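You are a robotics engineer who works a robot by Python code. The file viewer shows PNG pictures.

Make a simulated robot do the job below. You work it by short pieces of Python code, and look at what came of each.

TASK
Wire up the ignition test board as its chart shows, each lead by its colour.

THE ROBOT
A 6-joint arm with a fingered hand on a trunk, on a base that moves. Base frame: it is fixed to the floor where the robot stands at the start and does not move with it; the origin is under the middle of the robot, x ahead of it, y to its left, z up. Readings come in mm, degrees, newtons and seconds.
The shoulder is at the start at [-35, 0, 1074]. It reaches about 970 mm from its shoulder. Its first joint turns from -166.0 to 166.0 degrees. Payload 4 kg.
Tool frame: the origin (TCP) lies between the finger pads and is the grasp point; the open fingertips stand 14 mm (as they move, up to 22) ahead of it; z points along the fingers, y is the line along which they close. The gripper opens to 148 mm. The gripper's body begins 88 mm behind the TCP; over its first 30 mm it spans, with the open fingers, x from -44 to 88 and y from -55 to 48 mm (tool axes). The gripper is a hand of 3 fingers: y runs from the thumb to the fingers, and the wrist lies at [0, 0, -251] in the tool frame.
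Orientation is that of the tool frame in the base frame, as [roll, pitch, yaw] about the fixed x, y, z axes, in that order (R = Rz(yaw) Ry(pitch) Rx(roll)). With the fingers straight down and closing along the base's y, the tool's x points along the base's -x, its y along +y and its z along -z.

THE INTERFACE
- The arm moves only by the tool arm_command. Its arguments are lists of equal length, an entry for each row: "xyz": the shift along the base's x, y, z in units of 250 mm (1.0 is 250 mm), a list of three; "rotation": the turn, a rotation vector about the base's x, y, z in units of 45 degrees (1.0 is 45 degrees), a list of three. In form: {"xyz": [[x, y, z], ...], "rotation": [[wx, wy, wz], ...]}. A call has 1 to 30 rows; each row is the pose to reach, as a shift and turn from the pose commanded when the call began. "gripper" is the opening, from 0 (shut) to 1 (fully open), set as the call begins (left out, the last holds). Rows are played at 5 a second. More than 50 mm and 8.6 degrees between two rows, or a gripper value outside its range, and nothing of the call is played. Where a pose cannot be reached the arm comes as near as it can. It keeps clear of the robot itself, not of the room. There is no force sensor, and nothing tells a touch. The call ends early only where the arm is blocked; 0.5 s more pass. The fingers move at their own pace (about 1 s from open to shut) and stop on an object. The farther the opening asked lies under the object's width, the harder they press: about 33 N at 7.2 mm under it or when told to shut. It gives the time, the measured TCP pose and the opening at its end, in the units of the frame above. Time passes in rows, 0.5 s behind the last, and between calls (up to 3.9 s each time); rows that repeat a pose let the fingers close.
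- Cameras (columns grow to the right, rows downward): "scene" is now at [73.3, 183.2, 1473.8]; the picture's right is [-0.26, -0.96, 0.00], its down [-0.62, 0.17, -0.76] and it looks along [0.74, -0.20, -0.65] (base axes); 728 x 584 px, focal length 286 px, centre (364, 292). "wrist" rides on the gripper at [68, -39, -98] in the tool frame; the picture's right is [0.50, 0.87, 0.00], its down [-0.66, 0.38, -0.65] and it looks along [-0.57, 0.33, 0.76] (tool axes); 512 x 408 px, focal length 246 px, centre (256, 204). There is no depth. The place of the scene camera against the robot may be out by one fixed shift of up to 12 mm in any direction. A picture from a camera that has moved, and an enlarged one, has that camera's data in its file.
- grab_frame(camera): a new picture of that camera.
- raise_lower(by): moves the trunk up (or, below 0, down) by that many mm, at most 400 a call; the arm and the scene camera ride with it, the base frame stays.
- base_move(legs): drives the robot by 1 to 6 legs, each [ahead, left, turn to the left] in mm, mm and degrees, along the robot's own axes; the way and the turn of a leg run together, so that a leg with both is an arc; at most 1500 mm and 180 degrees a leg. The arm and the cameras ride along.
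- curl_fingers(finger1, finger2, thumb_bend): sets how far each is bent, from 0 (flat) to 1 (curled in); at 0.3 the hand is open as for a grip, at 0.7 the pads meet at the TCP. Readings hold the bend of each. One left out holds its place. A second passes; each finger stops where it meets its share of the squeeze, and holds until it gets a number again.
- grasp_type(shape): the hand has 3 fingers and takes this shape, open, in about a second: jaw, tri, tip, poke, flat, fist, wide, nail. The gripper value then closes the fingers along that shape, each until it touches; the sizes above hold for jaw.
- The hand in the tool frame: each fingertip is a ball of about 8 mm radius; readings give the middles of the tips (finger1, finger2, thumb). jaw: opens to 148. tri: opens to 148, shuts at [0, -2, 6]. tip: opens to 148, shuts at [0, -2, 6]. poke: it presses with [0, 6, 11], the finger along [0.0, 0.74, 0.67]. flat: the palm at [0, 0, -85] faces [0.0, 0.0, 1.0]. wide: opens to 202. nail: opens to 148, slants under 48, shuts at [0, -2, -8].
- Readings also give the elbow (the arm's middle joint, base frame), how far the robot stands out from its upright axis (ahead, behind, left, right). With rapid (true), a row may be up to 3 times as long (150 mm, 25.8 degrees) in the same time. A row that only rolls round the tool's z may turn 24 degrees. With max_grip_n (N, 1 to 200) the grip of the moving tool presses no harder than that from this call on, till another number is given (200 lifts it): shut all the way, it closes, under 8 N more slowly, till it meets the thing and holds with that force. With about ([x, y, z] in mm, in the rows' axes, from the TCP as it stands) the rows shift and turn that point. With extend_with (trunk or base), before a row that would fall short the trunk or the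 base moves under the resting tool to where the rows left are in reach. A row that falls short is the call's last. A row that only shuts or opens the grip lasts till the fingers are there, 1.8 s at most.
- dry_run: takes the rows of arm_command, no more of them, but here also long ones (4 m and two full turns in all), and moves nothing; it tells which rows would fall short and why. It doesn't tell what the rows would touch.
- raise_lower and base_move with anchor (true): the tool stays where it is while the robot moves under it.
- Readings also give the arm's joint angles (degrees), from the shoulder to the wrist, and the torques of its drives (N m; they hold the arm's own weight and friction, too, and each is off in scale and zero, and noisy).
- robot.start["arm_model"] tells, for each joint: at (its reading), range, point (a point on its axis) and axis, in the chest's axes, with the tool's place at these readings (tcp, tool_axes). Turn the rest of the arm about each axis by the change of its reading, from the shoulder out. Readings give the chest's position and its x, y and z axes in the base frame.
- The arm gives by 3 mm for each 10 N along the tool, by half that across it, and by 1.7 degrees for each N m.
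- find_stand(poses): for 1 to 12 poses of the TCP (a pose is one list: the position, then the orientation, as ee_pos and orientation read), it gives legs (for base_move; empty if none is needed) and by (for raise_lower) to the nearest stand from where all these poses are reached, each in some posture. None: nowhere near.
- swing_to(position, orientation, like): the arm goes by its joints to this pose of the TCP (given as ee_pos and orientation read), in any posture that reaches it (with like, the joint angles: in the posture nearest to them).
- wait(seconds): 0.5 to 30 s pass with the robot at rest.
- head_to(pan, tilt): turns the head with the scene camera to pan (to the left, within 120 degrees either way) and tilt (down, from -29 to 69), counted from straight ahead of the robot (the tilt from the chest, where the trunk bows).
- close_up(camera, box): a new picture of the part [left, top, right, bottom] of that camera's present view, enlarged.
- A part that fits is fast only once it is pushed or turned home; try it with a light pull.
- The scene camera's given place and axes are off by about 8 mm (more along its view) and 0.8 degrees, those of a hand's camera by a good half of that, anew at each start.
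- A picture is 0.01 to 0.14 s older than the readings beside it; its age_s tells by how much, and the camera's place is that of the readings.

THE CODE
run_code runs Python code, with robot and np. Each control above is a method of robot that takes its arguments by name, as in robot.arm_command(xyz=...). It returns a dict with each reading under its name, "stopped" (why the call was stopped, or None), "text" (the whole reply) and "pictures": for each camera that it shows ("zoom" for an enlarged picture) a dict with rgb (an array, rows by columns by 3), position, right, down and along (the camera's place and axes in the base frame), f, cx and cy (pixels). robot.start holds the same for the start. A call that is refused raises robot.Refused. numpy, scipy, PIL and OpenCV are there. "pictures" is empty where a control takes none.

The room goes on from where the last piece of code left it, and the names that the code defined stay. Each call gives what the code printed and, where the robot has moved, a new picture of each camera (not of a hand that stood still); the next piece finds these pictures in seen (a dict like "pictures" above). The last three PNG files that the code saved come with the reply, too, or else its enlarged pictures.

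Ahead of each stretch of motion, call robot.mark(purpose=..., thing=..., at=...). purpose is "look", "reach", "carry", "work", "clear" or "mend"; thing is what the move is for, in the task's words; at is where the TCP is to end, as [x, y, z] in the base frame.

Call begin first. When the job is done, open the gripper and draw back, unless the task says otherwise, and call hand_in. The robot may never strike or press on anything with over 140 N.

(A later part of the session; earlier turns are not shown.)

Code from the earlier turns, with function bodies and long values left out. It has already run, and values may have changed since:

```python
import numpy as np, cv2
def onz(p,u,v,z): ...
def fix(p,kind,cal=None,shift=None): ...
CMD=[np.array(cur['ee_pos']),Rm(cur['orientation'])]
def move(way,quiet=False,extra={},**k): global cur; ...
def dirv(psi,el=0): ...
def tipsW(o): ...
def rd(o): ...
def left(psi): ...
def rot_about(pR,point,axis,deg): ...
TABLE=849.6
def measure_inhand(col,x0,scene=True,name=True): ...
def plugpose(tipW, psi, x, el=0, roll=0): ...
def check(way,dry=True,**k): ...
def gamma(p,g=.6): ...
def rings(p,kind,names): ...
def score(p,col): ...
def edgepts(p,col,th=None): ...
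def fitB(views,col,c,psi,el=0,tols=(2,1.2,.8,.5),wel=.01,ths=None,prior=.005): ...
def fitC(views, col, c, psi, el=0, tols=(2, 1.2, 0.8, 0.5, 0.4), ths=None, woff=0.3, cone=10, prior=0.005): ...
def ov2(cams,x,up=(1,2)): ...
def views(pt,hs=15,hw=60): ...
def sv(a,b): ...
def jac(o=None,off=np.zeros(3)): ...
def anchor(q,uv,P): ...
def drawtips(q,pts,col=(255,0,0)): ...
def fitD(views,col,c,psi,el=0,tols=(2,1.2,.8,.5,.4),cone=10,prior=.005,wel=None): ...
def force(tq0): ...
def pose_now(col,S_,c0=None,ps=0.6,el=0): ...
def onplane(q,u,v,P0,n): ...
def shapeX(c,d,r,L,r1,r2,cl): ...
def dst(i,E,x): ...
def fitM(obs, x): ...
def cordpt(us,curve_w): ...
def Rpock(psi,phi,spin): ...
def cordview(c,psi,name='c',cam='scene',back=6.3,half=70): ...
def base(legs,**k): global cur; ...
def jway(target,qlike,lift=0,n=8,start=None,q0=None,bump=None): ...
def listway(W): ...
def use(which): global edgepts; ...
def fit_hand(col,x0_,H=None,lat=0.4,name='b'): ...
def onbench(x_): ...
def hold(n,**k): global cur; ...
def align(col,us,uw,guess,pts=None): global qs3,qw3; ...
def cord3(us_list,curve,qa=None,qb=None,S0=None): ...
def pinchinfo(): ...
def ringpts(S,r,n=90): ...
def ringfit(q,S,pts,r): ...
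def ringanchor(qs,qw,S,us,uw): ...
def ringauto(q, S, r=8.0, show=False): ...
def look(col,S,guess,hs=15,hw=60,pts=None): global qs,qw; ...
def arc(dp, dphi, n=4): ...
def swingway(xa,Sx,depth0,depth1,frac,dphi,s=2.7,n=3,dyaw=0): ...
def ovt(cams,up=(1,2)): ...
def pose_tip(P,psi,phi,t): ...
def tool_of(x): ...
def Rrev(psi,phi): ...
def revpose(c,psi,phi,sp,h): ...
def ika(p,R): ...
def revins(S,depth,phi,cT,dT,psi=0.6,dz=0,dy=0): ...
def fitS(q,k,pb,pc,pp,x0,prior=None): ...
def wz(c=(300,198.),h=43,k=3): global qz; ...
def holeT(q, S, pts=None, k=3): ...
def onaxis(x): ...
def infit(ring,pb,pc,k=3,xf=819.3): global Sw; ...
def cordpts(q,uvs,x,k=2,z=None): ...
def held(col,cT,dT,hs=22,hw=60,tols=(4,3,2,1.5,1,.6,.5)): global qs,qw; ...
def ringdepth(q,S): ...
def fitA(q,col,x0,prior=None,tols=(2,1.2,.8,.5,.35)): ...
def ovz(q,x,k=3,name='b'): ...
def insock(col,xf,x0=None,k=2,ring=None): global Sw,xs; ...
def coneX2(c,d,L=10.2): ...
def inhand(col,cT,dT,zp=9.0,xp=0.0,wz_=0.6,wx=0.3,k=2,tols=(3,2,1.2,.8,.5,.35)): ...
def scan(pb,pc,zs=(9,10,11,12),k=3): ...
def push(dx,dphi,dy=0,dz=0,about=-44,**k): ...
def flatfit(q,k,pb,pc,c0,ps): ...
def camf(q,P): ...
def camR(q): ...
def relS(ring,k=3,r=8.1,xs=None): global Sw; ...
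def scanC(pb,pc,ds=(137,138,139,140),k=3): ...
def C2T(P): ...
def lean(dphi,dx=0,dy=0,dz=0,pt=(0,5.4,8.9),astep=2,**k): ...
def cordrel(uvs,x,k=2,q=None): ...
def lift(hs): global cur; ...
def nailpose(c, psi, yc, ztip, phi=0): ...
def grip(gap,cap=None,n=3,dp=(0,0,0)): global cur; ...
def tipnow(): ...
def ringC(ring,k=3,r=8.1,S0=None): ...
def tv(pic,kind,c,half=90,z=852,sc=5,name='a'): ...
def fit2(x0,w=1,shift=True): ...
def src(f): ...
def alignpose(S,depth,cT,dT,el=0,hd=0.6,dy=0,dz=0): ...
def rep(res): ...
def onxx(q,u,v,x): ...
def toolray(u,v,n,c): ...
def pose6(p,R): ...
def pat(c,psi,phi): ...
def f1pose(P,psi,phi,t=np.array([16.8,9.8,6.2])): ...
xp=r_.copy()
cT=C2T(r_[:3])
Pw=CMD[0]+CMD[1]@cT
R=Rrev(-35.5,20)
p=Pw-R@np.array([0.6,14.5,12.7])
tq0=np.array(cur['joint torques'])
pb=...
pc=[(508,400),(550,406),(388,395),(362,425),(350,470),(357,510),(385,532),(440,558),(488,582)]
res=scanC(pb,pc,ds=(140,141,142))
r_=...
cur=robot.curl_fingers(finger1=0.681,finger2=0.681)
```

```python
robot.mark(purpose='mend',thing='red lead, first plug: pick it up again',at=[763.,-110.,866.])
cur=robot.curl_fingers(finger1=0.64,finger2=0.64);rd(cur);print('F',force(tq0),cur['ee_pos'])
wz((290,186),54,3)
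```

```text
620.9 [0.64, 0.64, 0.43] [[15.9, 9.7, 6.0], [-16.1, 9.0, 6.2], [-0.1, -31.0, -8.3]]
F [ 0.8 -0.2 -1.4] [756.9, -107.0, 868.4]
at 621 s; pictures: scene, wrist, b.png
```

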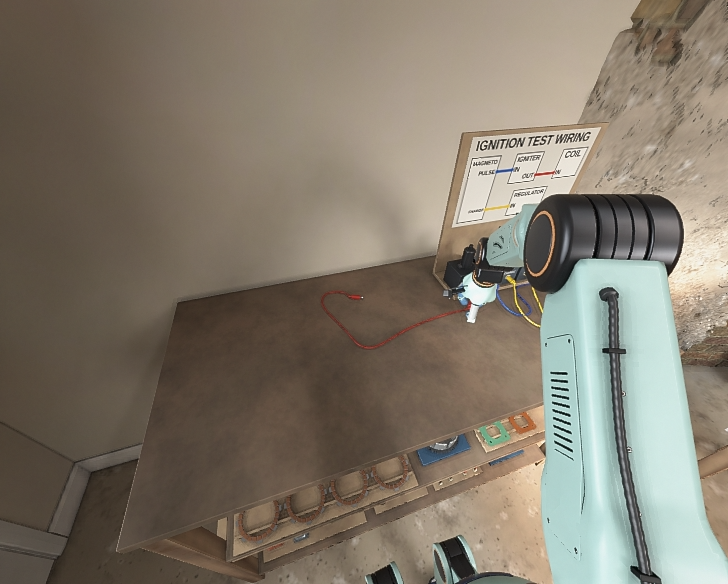

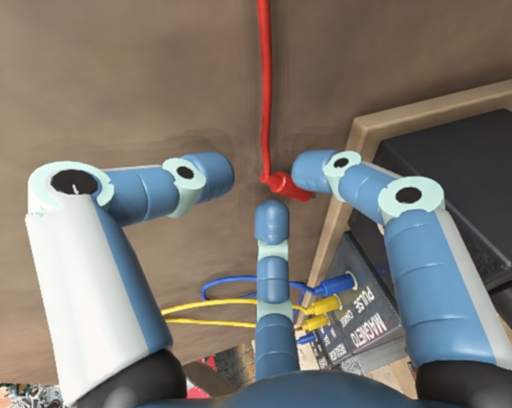

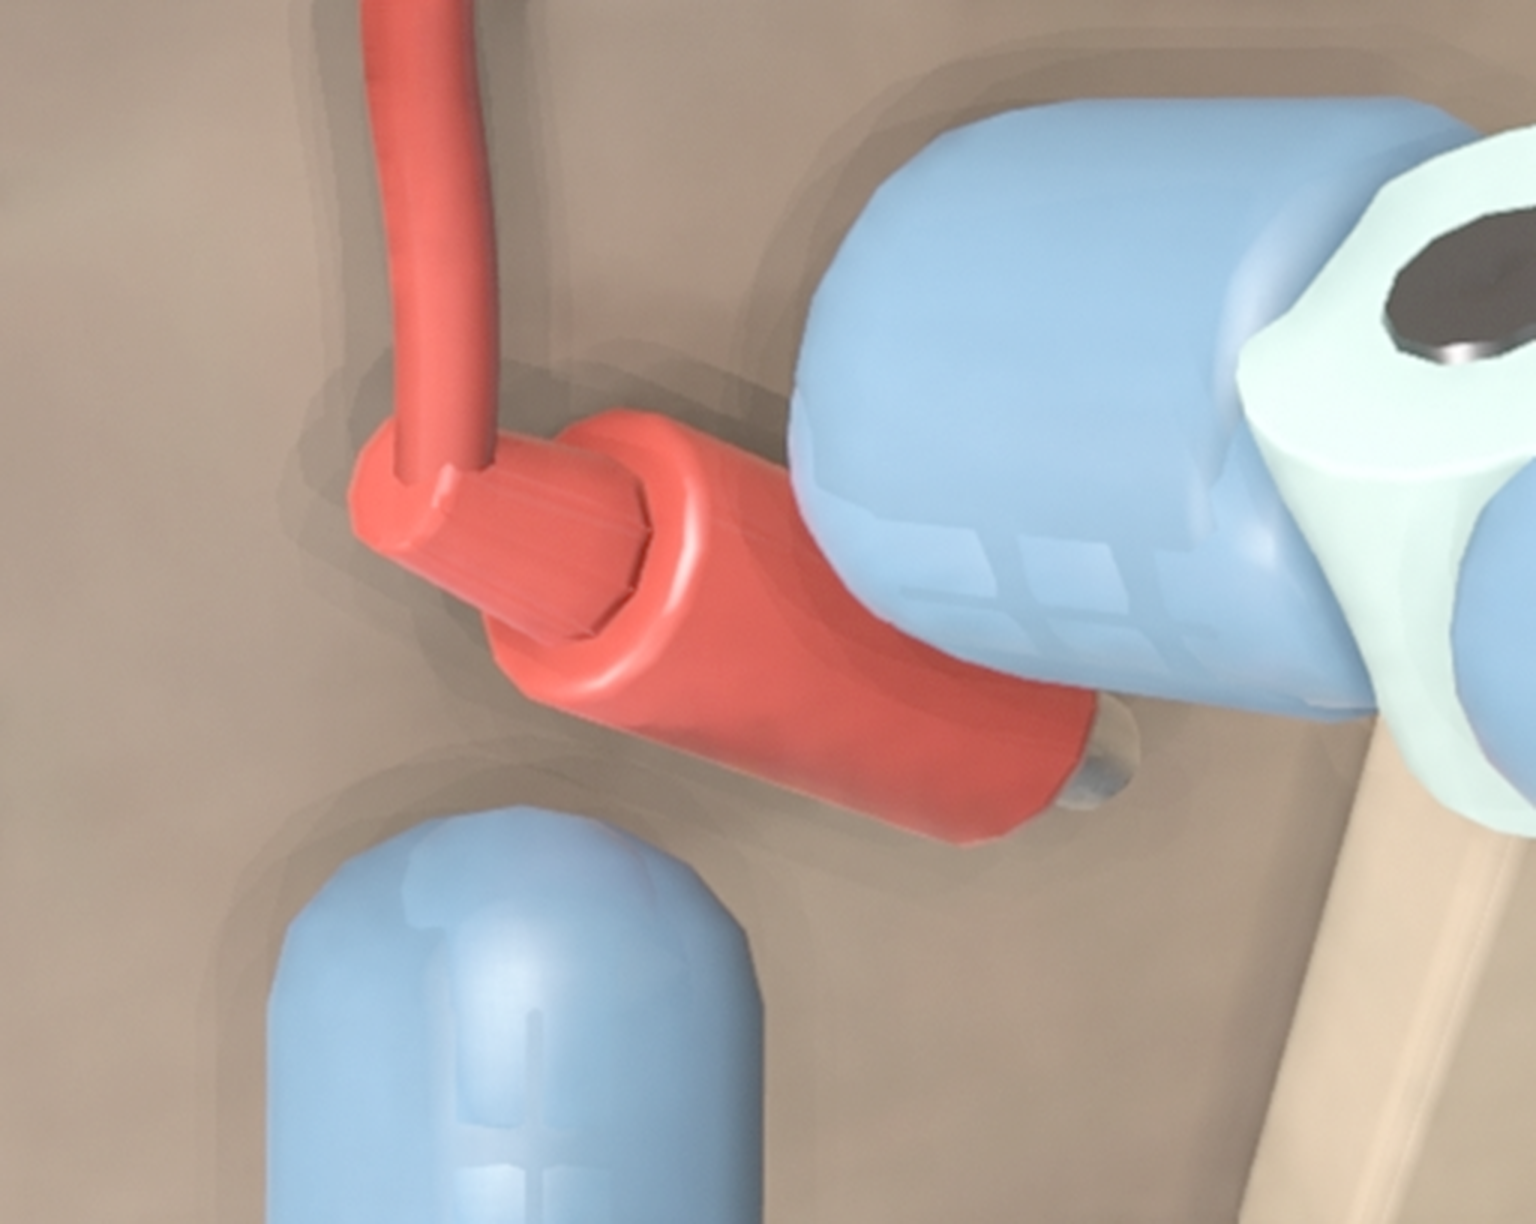

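```python
pb=[(555,440),(580,420),(615,409),(660,413),(720,441),(778,466),(484,618),(494,660),(525,697),(600,722),(720,763),(850,808),(925,835),(960,845),(1005,833),(1045,805),(1078,760),(1096,710)]
pc=[(505,431),(540,438),(388,420),(360,450),(348,495),(355,530),(380,552),(430,579),(475,603)]
x0=np.r_[772,-117,856,-42,0.];res=scanC(pb,pc,ds=(144,145,146));rep(res)
fw=fix(robot.grab_frame(camera='wrist')['pictures']['wrist'],'wrist')
print('cord w',[onz(fw,u,v,TABLE+4.5).round(1).tolist() for u,v in [(266,165),(266,120),(268,60),(264,2)]])
```

```text
None [-42.37  -0.74] 0.067 cam [ 21.4   -9.65 145.96] tool [ 0.1  14.37 17.48] cone end [ 2.93 -7.17  9.34] tip-S [ 789.48 -132.23  856.26]
144 [-42.97  -1.92] 0.088 cam [ 21.15  -9.54 144.05] tool [ 0.97 13.57 15.96] cone end [ 4.04 -7.77  7.38] tip-S [ 788.78 -130.95  856.96]
145 [-42.67  -1.32] 0.072 cam [ 21.28  -9.59 145.02] tool [ 0.53 13.98 16.74] cone end [ 3.48 -7.46  8.38] tip-S [ 789.14 -131.61  856.6 ]
146 [-42.36  -0.71] 0.066 cam [ 21.41  -9.65 146.  ] tool [ 0.08 14.39 17.52] cone end [ 2.91 -7.15  9.38] tip-S [ 789.5  -132.26  856.24]
[ 773.08 -117.27  856.55] yaw -7.5 pitch down 20.5
[ 772.55 -115.83  857.7 ] yaw -8.2 pitch down 21.7
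[ 772.82 -116.57  857.11] yaw -7.8 pitch down 21.1
[ 773.09 -117.31  856.52] yaw -7.5 pitch down 20.5
cord w [[758.1, -96.4, 854.1], [758.8, -69.8, 854.1], [760.1, -45.5, 854.1], [759.1, -28.8, 854.1]]
at 621 s; pictures: none, as the robot has not moved
```

```python
r_=res[0];xp=r_.copy();cT=C2T(r_[:3]);Pw=CMD[0]+CMD[1]@cT
R=Rrev(-42,2);p=Pw-R@np.array([1.2,11.3,9.9]);print(p,CMD[0],Pw-r_[:3])
robot.mark(purpose='mend',thing='red lead, first plug: pick it up again',at=[float(a) for a in p])
o=move([(p+[0,0,2],Rrev(-41,5)),(p,R)],step=3,astep=5);print('F',force(tq0),tipsW(cur)-[0,0,TABLE]);rd(cur)
tq0=np.array(cur['joint torques'])
wz((288,190),54,3)
```

```text
[ 767.6  -108.5   865.49] [ 761.13 -104.16  867.5 ] [ 3.97  1.88 -0.56]
t 622.4 pos [763.6, -110.5, 866.9] err [-4.   -2.    1.41] aerr [ 0.07 -0.07  0.2 ] 
 q [28.3, 50.4, 0.0, 57.2, 4.7, 62.0, 12.0] tips [[16.4, 8.0, 5.0], [-15.5, 10.1, 5.7], [-0.1, -31.0, -8.3]] [0.65, 0.64, 0.43] base [200.4, 203.5, 0.4] chest [134.1, 202.7, 1079.2]
F [2.9 1.1 2.5] [[ 780.63 -103.71   12.61]
 [ 760.95 -128.91   11.93]
 [ 740.21  -89.74   24.51]]
622.4 [0.65, 0.64, 0.43] [[16.4, 8.0, 5.0], [-15.5, 10.1, 5.7], [-0.1, -31.0, -8.3]]
at 622 s; pictures: scene, wrist, b.png
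```

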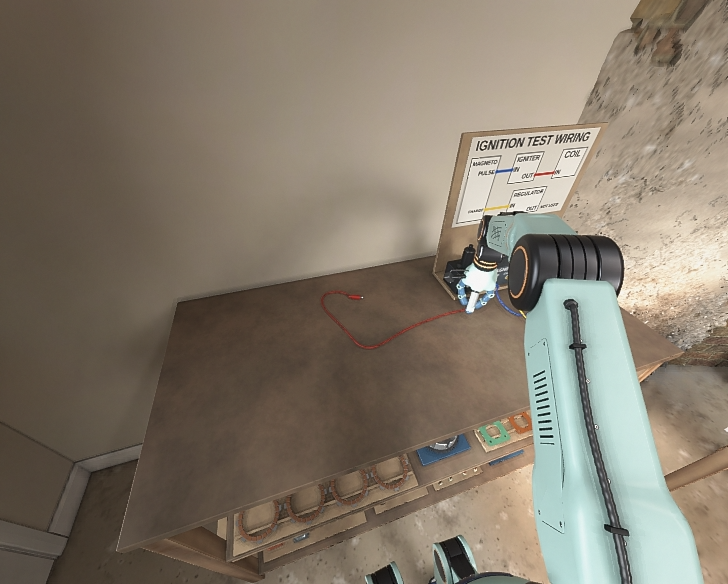

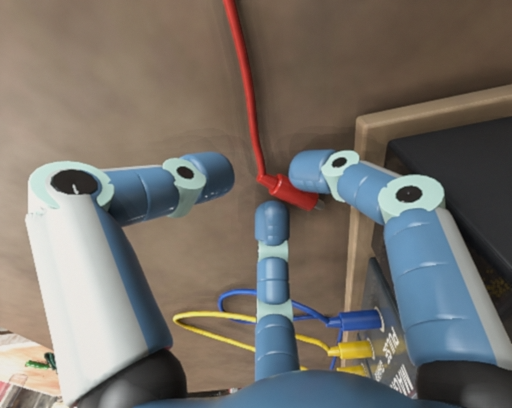

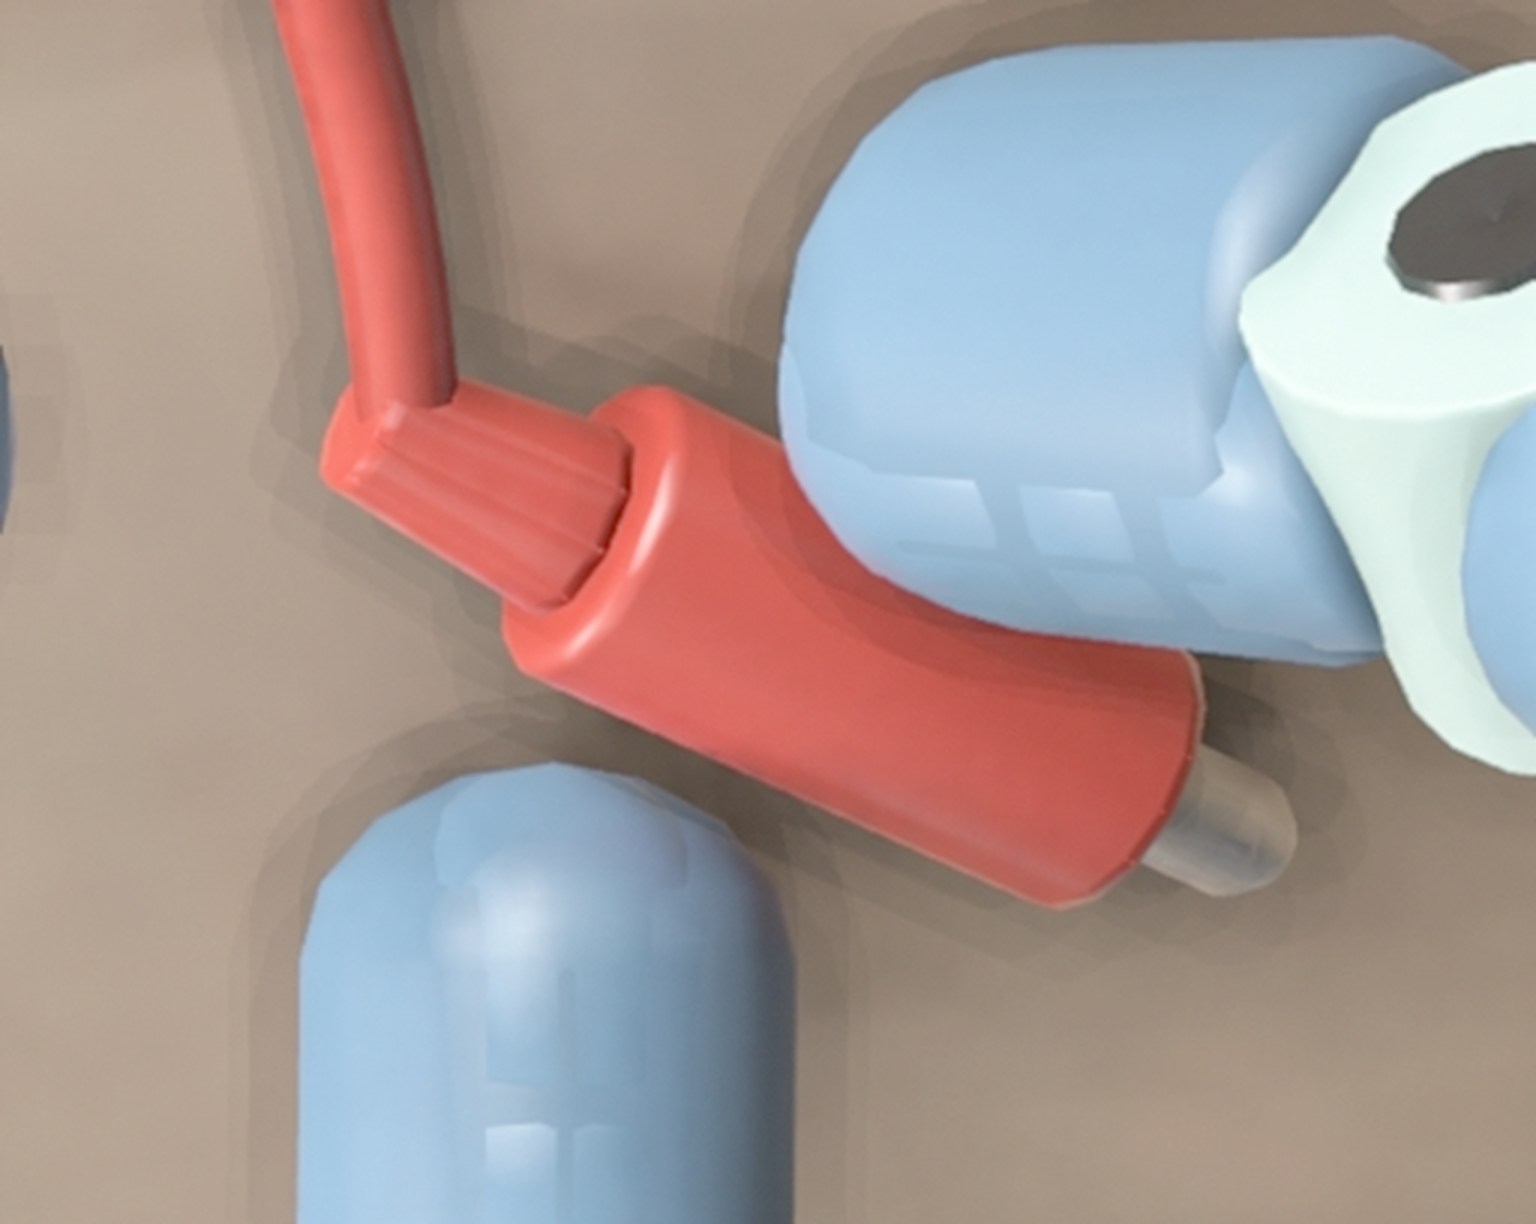

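```python
pb=[(590,415),(615,396),(655,386),(680,393),(730,420),(775,442),(504,603),(503,640),(520,670),(600,708),(740,768),(880,833),(1010,891),(1055,908),(1095,896),(1135,862),(1172,810),(1198,745),(1202,690)]
pc=[(468,380),(520,395),(578,413),(350,385),(328,420),(320,465),(330,487),(410,537),(495,587)]
x0=xp.copy();res=scanC(pb,pc,ds=(139,140,141));rep(res)
```

```text
None [-41.99  -0.1 ] 0.085 cam [ 21.53  -6.3  139.41] tool [ 1.66 13.64 10.33] cone end [ 1.71 -9.55  9.45] tip-S [ 789.47 -133.28  856.2 ]
139 [-42.35  -0.76] 0.084 cam [ 21.47  -6.28 139.01] tool [ 1.85 13.47 10.02] cone end [ 2.04 -9.7   8.87] tip-S [ 789.37 -133.13  856.25]
140 [-41.44   0.87] 0.086 cam [ 21.6   -6.32 139.98] tool [ 1.4  13.88 10.79] cone end [ 1.22 -9.32 10.3 ] tip-S [ 789.63 -133.49  856.13]
141 [-40.45   2.62] 0.099 cam [ 21.73  -6.37 140.94] tool [ 0.96 14.29 11.55] cone end [ 0.37 -8.9  11.77] tip-S [ 789.9  -133.81  856.05]
[ 772.97 -118.43  856.24] yaw -0.1 pitch down 2.2
[ 772.96 -118.18  856.54] yaw -0.5 pitch down 2.8
[ 772.99 -118.8   855.79] yaw 0.4 pitch down 1.2
[ 773.02 -119.42  855.04] yaw 1.4 pitch down -0.5
at 622 s; pictures: none, as the robot has not moved
```

```python
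P_=CMD[0]+CMD[1]@np.array([0,7,6.])
p,R=rot_about((CMD[0],CMD[1]),P_,left(-42),-4);p=p+[-0.3,0,-0.5]
o=move([(p,R)],step=3,astep=2.5);print('F',force(tq0),tipsW(cur)[:2,2]-TABLE);rd(cur)
tq0=np.array(cur['joint torques'])
wz((288,190),54,3)
```

```text
t 623.3 pos [762.8, -109.3, 866.0] err [-4.21 -1.06  1.53] aerr [0.14 0.01 0.  ] 
 q [27.9, 47.5, 0.0, 63.3, 3.8, 55.0, 12.9] tips [[16.6, 13.5, 6.9], [-15.5, 10.1, 5.7], [-0.1, -31.0, -8.3]] [0.62, 0.64, 0.43] base [200.5, 203.5, 0.4] chest [134.5, 202.7, 1079.3]
F [-1.   0.3  1. ] [10.95 11.74]
623.3 [0.62, 0.64, 0.43] [[16.6, 13.5, 6.9], [-15.5, 10.1, 5.7], [-0.1, -31.0, -8.3]]
at 623 s; pictures: scene, wrist, b.png
```

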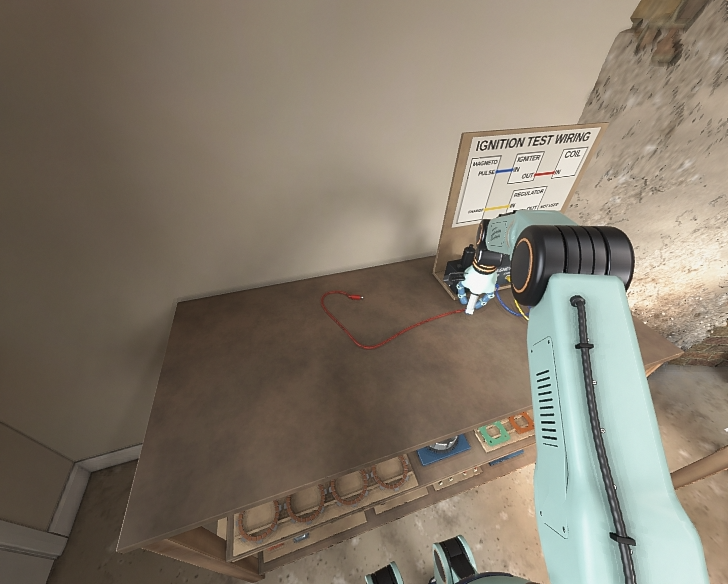

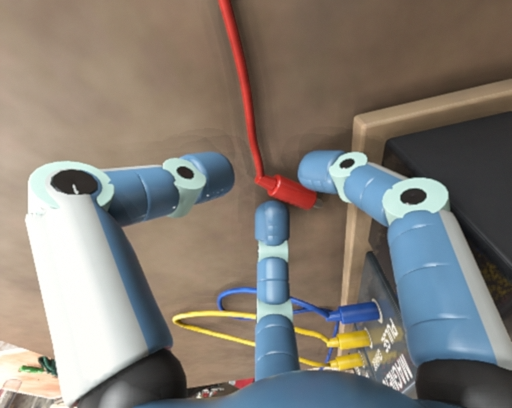

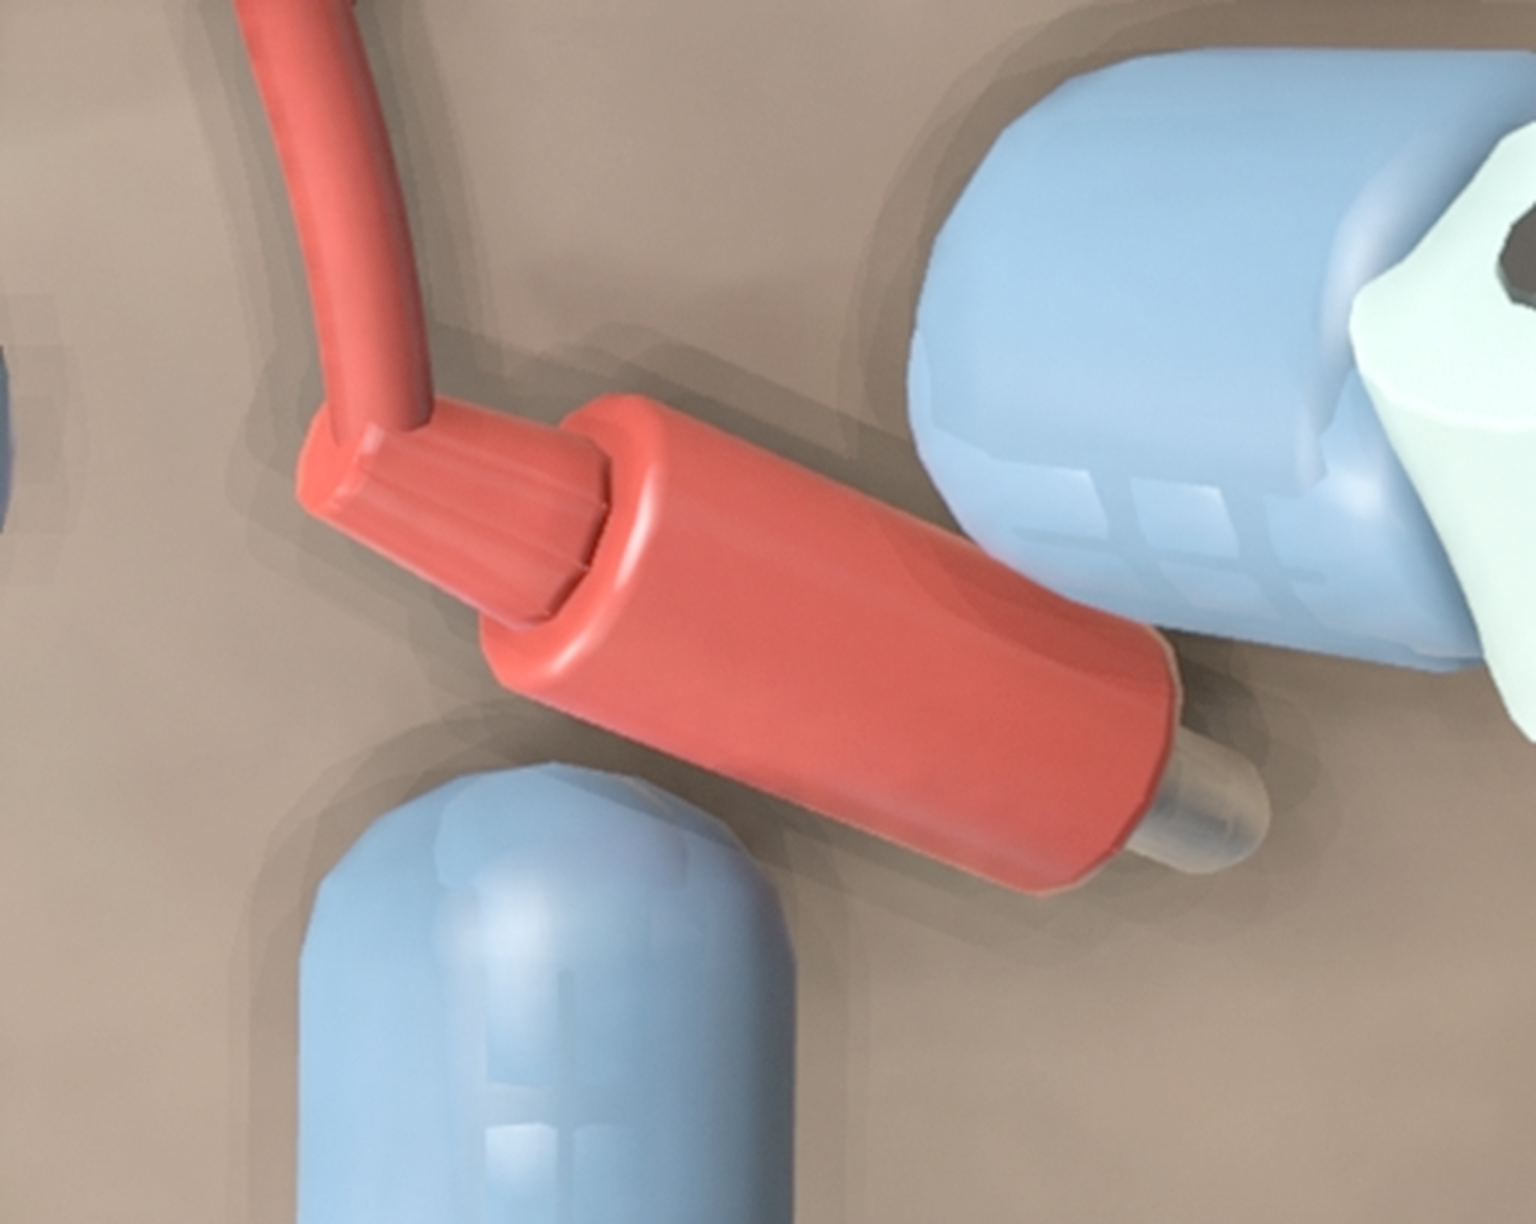

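```python
cur=robot.curl_fingers(finger1=0.655,finger2=0.652);rd(cur);print('F',force(tq0),cur['ee_pos'],np.array(cur['ee_pos'])-CMD[0])
wz((288,190),54,3)
```

```text
624.2 [0.63, 0.65, 0.43] [[16.6, 13.5, 6.9], [-14.5, 9.6, 6.1], [-0.1, -31.0, -8.3]]
F [0.4 0.4 0.4] [762.5, -109.5, 865.8] [-4.51 -1.26  1.33]
at 624 s; pictures: scene, wrist, b.png
```

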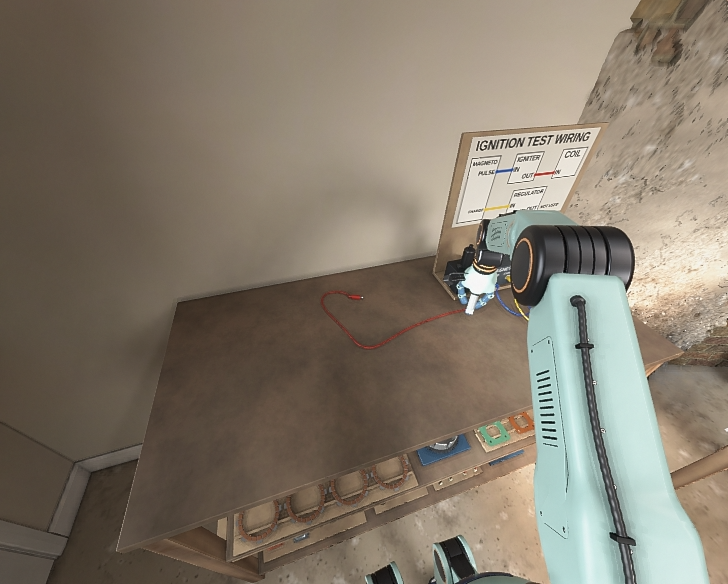

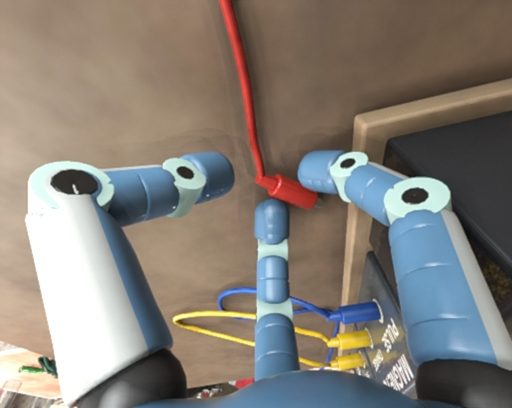

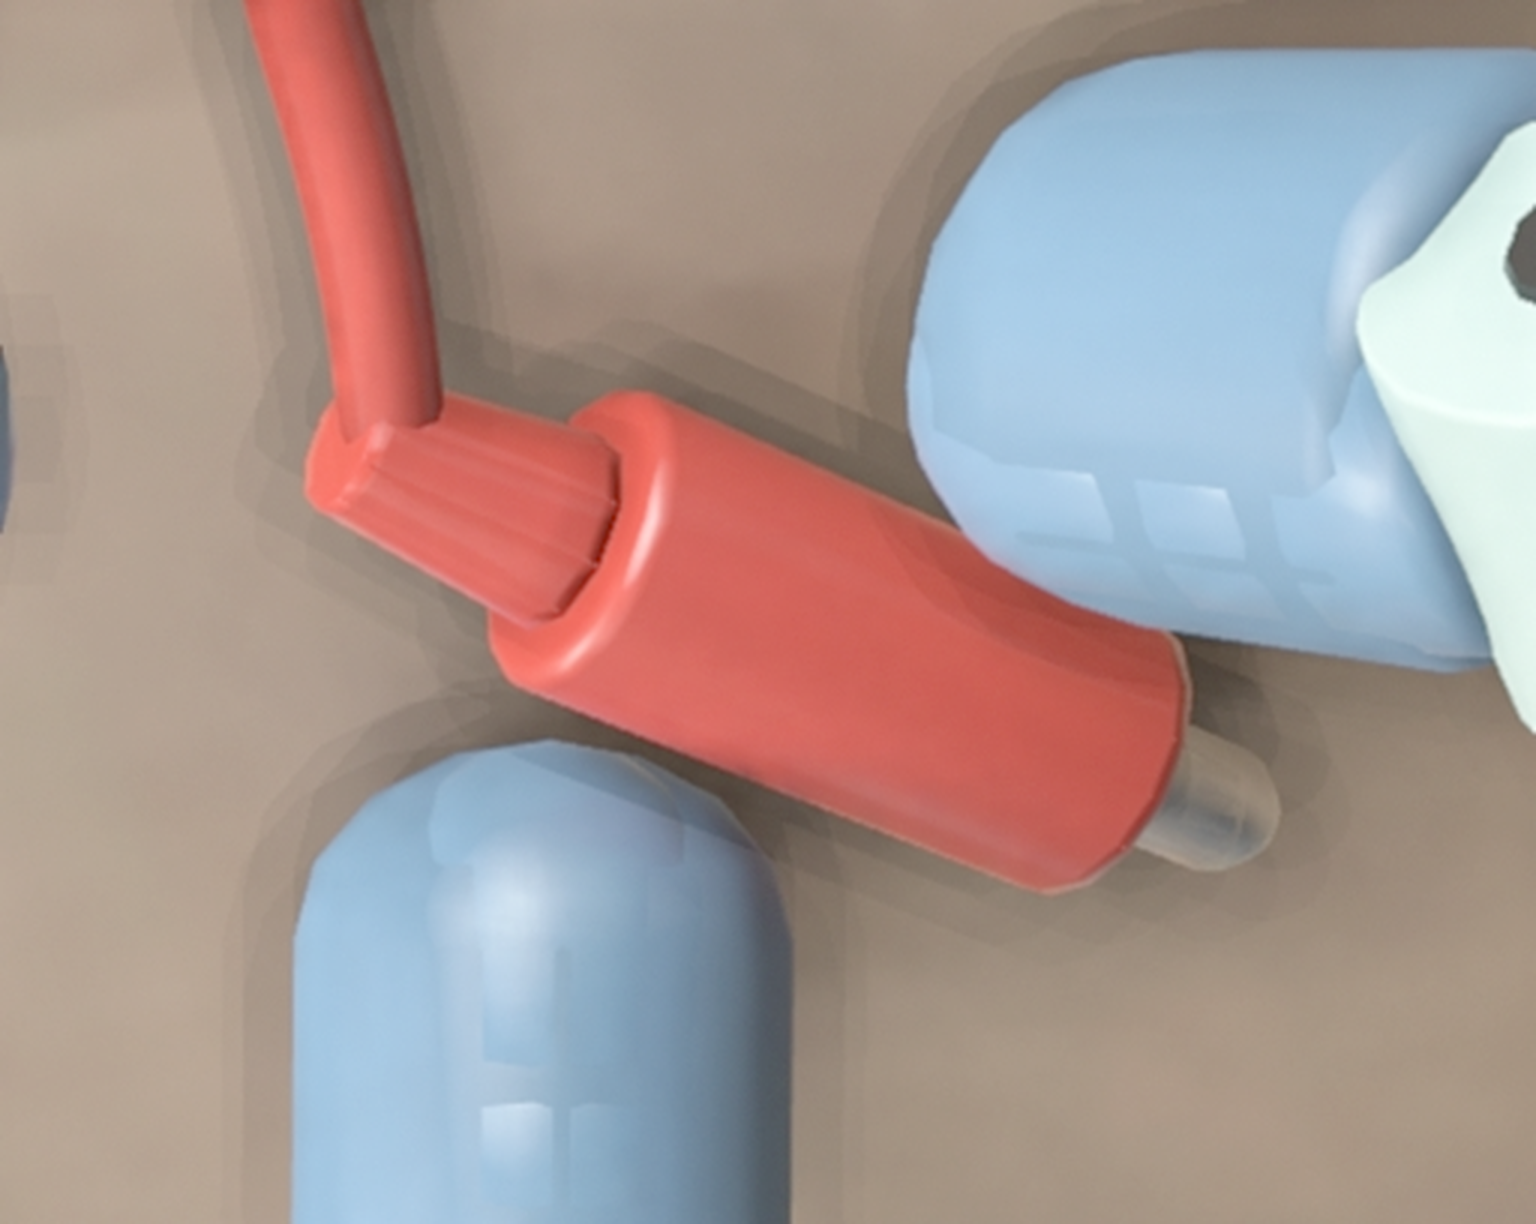

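```python
P_=CMD[0]+CMD[1]@np.array([0,9,6.])
p,R=rot_about((CMD[0],CMD[1]),P_,left(-42),-9);p=p+[-1.0,0,0.6]
o=move([(p,R)],step=3,astep=3.2);print('F',force(tq0),tipsW(cur)[:2,2]-TABLE);rd(cur)
cur=robot.curl_fingers(finger1=0.648,finger2=0.648);rd(cur);print('F',force(tq0),cur['ee_pos'],np.array(cur['ee_pos'])-CMD[0])
wz((288,190),54,3)
```

```text
t 625.3 pos [763.2, -109.4, 864.1] err [-2.32 -1.61  0.59] aerr [-0.22  0.2  -0.1 ] 
 q [26.7, 42.0, 0.0, 75.9, -0.2, 39.1, 16.7] tips [[20.8, 14.6, 6.7], [-14.5, 9.6, 6.1], [-0.1, -31.0, -8.3]] [0.6, 0.65, 0.43] base [200.5, 203.5, 0.4] chest [134.4, 204.0, 1078.3]
F [-1.7 -1.7 -3.4] [11.7  11.17]
625.3 [0.6, 0.65, 0.43] [[20.8, 14.6, 6.7], [-14.5, 9.6, 6.1], [-0.1, -31.0, -8.3]]
626.2 [0.64, 0.64, 0.43] [[17.3, 10.1, 6.1], [-15.4, 10.9, 5.7], [-0.1, -31.0, -8.3]]
F [-1.4 -1.8 -3.8] [763.1, -110.2, 864.0] [-2.42 -2.41  0.49]
at 626 s; pictures: scene, wrist, b.png
```

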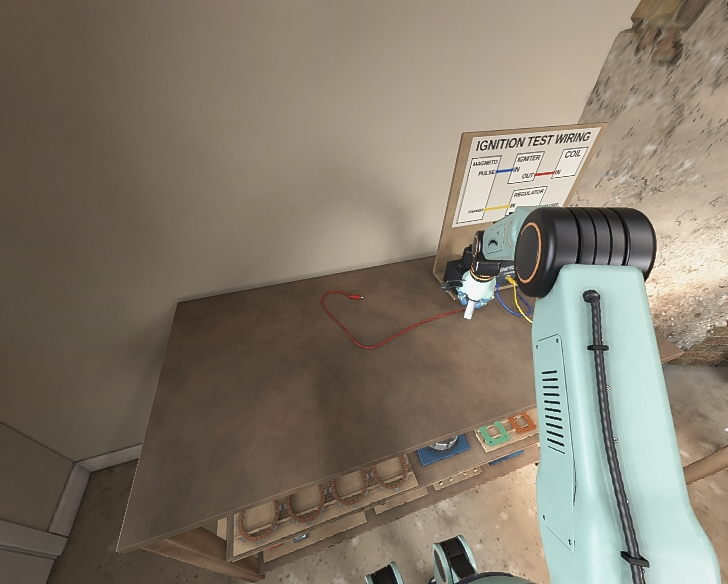

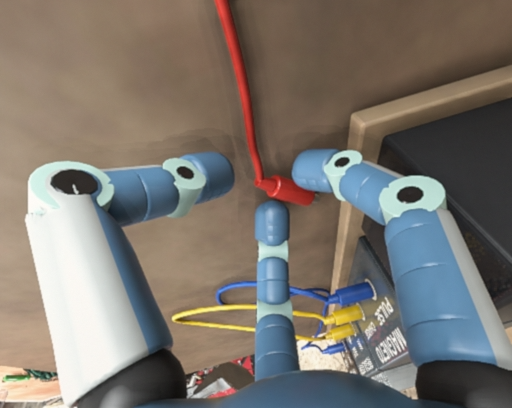

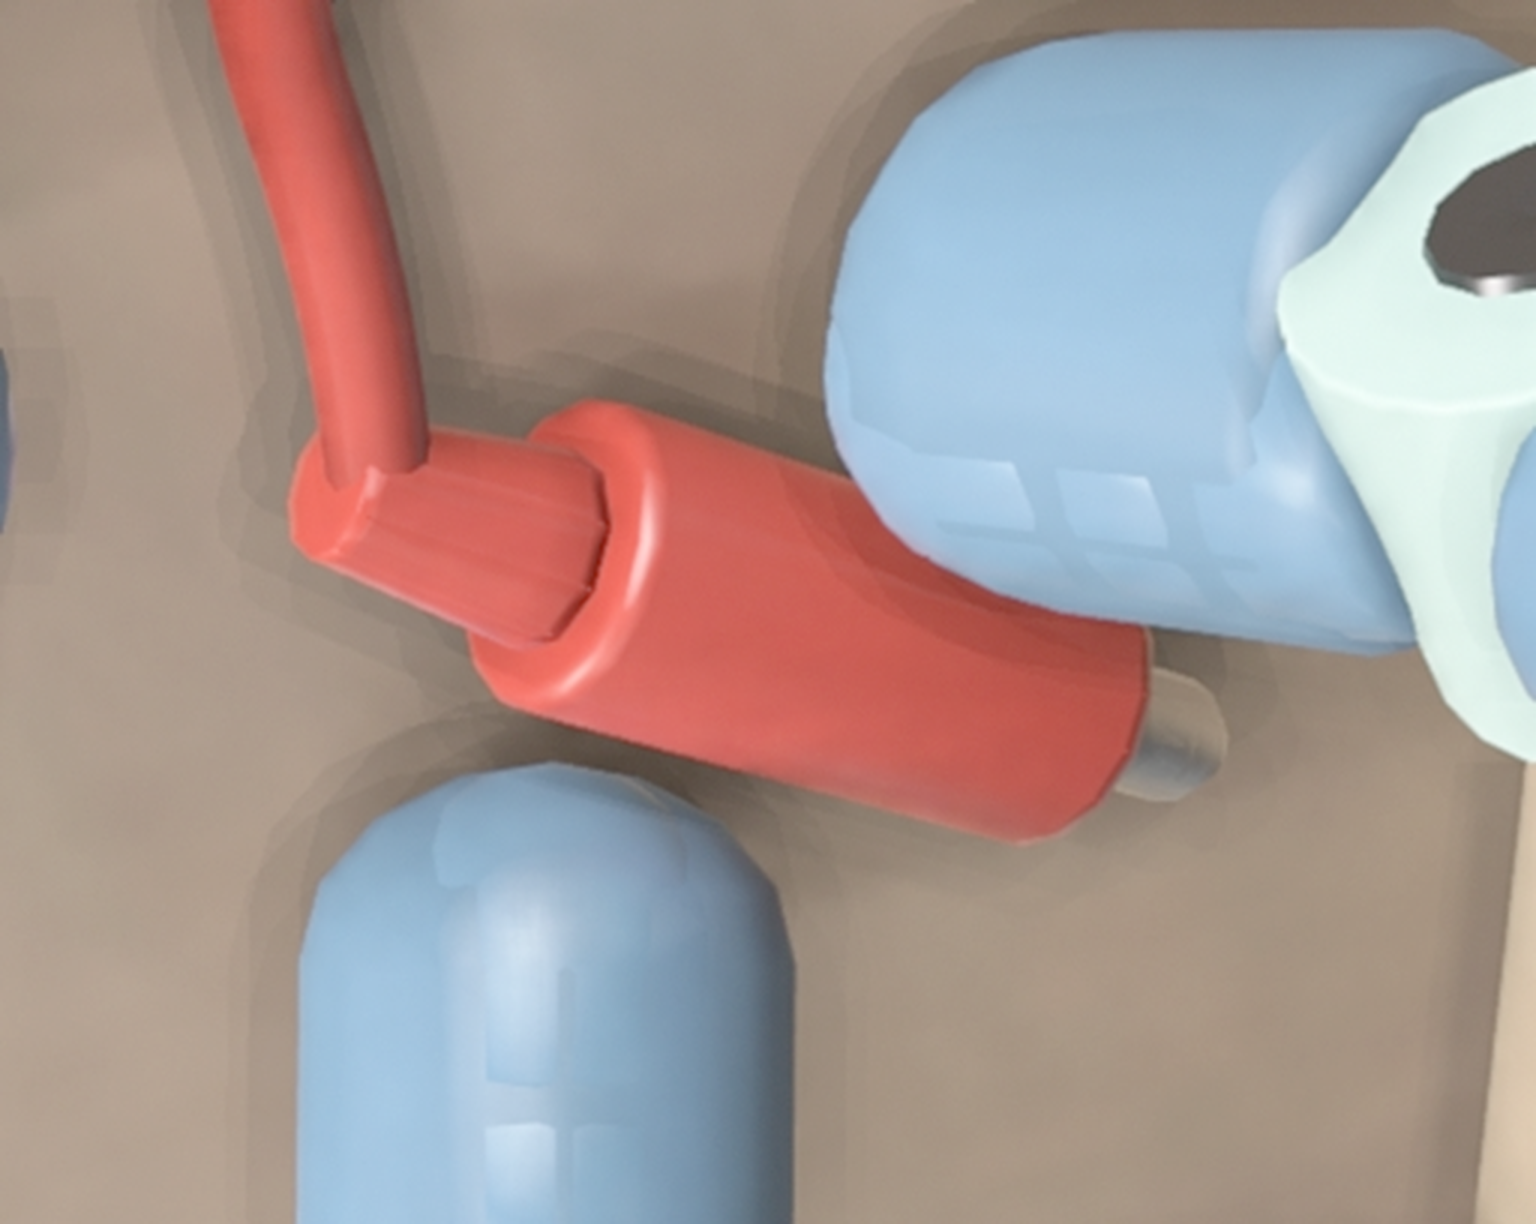

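```python
pb=[(528,437),(555,415),(595,400),(635,407),(720,435),(845,477),(470,635),(475,668),(500,703),(580,726),(700,759),(840,795),(970,830),(1015,843),(1060,833),(1100,798),(1130,748),(1148,690),(1148,640)]
pc=[(438,428),(480,434),(520,440),(318,432),(295,465),(287,505),(296,545),(320,564),(390,596),(460,627)]
x0=xp.copy();res=scanC(pb,pc,ds=(139,140));rep(res)
r_=res[0];xp=r_.copy();cT=C2T(r_[:3]);Pw=CMD[0]+CMD[1]@cT
R=Rrev(-42,9);p=Pw-R@np.array([1.3,11.3,10.3]);print(p,CMD[0],Pw-r_[:3])
o=move([(p,R)],step=3,astep=3.2);print('F',force(tq0),tipsW(cur)[:2,2]-TABLE);rd(cur)
tq0=np.array(cur['joint torques'])
wz((288,190),54,3)
```

```text
None [-42.51  -1.43] 0.061 cam [ 19.74  -7.14 138.22] tool [ 1.97 11.38  9.97] cone end [  2.15 -10.89   3.47] tip-S [ 789.15 -131.9   857.21]
139 [-42.08  -0.76] 0.064 cam [ 19.84  -7.18 138.98] tool [ 1.62 11.7  10.57] cone end [  1.62 -10.64   4.33] tip-S [ 789.37 -132.35  856.98]
140 [-41.5    0.12] 0.08 cam [ 19.97  -7.22 139.95] tool [ 1.17 12.11 11.34] cone end [  0.94 -10.33   5.44] tip-S [ 789.65 -132.93  856.68]
[ 772.79 -116.91  857.77] yaw -0.4 pitch down 16.3
[ 772.89 -117.48  857.27] yaw -0.0 pitch down 15.6
[ 773.03 -118.21  856.64] yaw 0.6 pitch down 14.7
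[ 766.56 -107.83  865.23] [ 765.52 -107.79  863.51] [ 4.14  1.5  -0.94]
t 626.9 pos [763.4, -109.8, 865.0] err [-3.16 -1.97 -0.23] aerr [-0.14 -0.01 -0.1 ] 
 q [27.5, 45.3, 0.0, 68.2, 2.7, 49.2, 14.0] tips [[15.2, 9.0, 5.8], [-15.4, 10.9, 5.7], [-0.1, -31.0, -8.3]] [0.64, 0.64, 0.43] base [200.5, 203.5, 0.4] chest [134.7, 203.7, 1078.3]
F [-2.4 -1.2 -2. ] [11.07 11.52]
626.9 [0.64, 0.64, 0.43] [[15.2, 9.0, 5.8], [-15.4, 10.9, 5.7], [-0.1, -31.0, -8.3]]
at 627 s; pictures: scene, wrist, b.png
```

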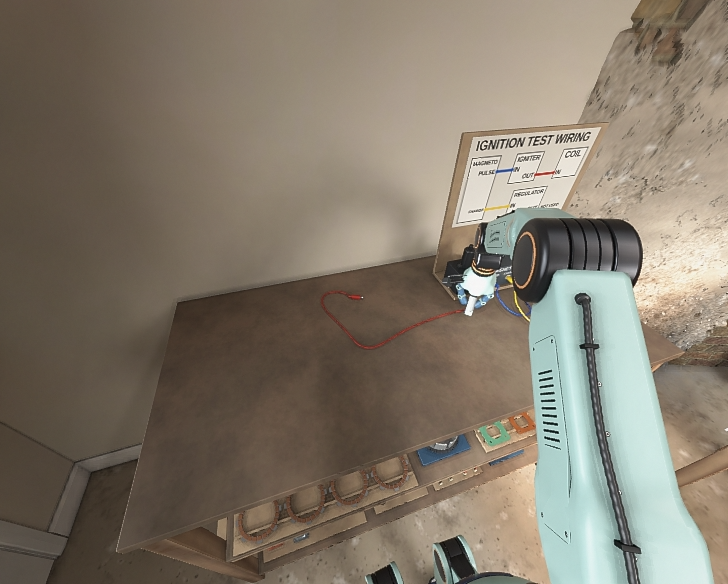

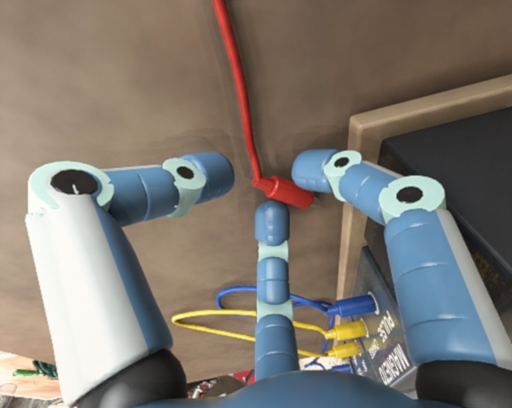

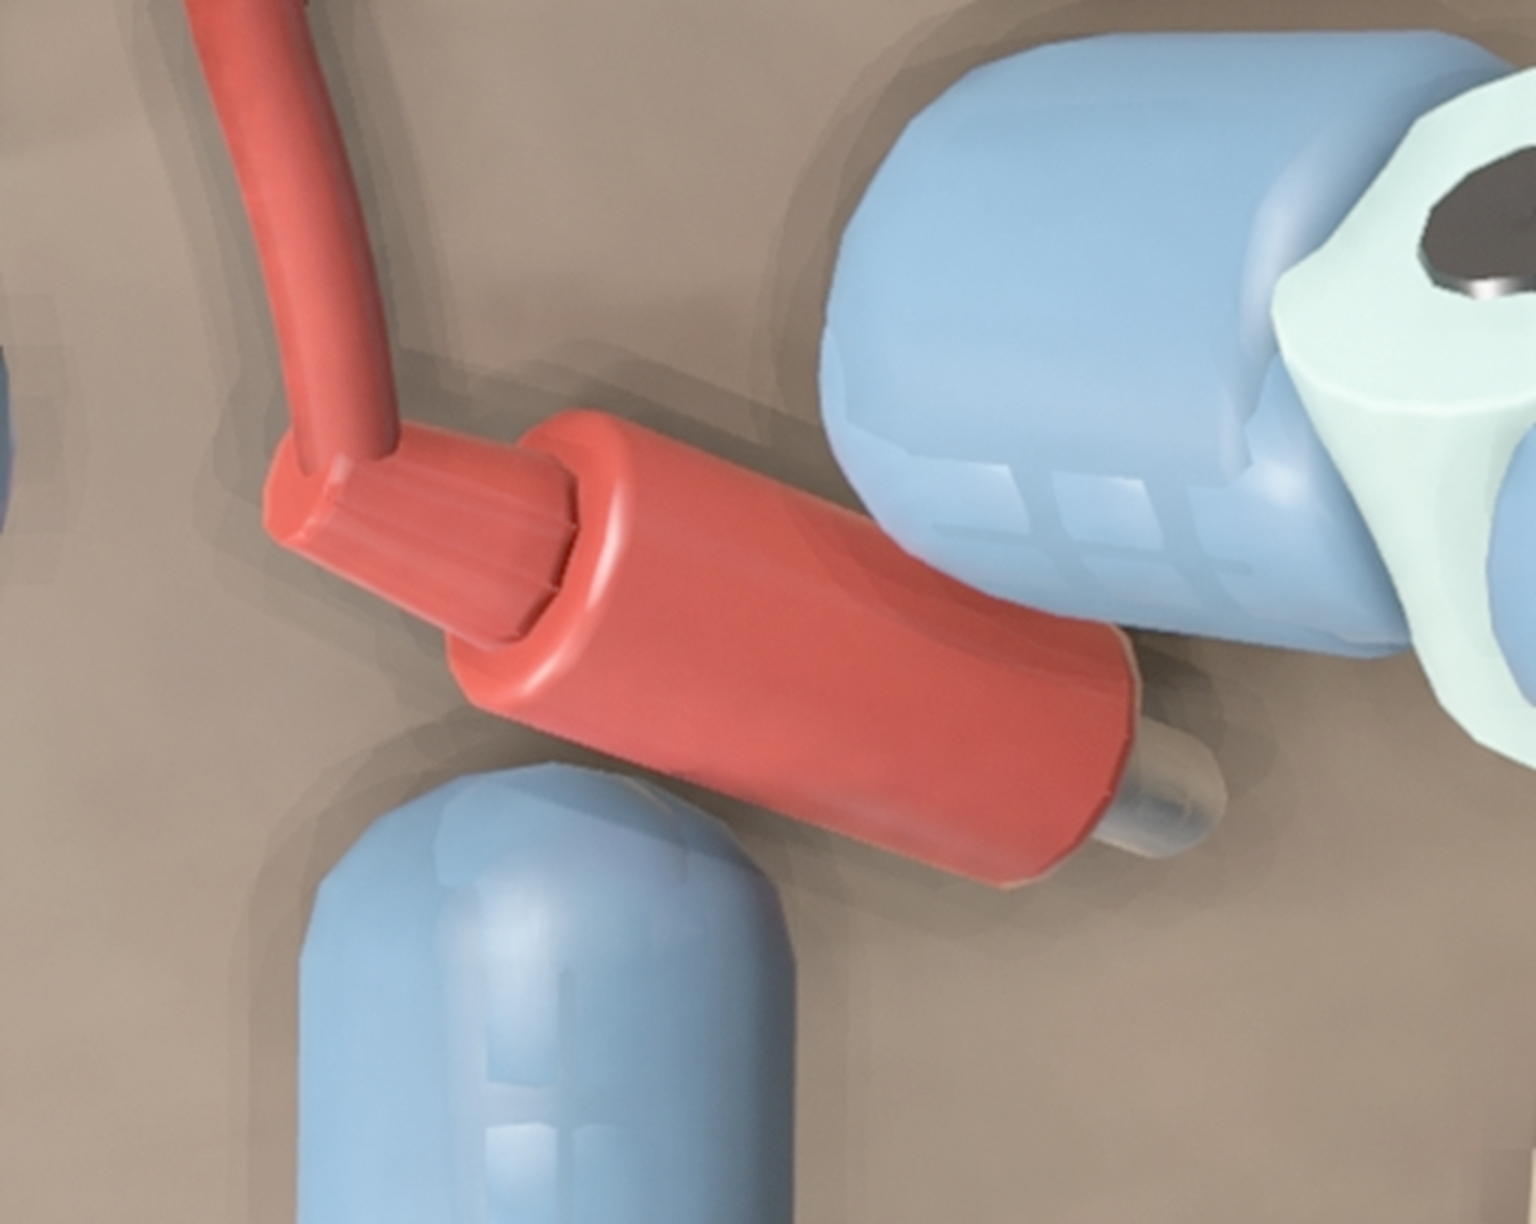

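```python
cur=robot.curl_fingers(finger1=0.681,finger2=0.681);rd(cur);print('F',force(tq0),cur['ee_pos'])
robot.mark(purpose='carry',thing='red lead, first plug to the corner of the ledge',at=[783.,-86.,872.])
lift((1,2.2,3.6,5.2))
wz((288,190),54,3)
```

```text
628.2 [0.67, 0.66, 0.43] [[10.7, 6.0, 7.0], [-13.6, 6.3, 6.9], [-0.1, -31.0, -8.3]]
F [ 0.2  0.5 -1.8] [764.9, -109.7, 865.8]
629.4 [0.68, 0.68, 0.43] [[8.9, 6.2, 6.2], [-10.6, 5.7, 7.2], [-0.1, -31.0, -8.3]]
[763.5, -108.4, 870.6] F [-0.2 -0.  -0.4]
[[ 774.71 -106.57   15.79]
 [ 761.38 -120.81   14.82]
 [ 739.77  -87.07   24.4 ]]
at 629 s; pictures: scene, wrist, b.png
```

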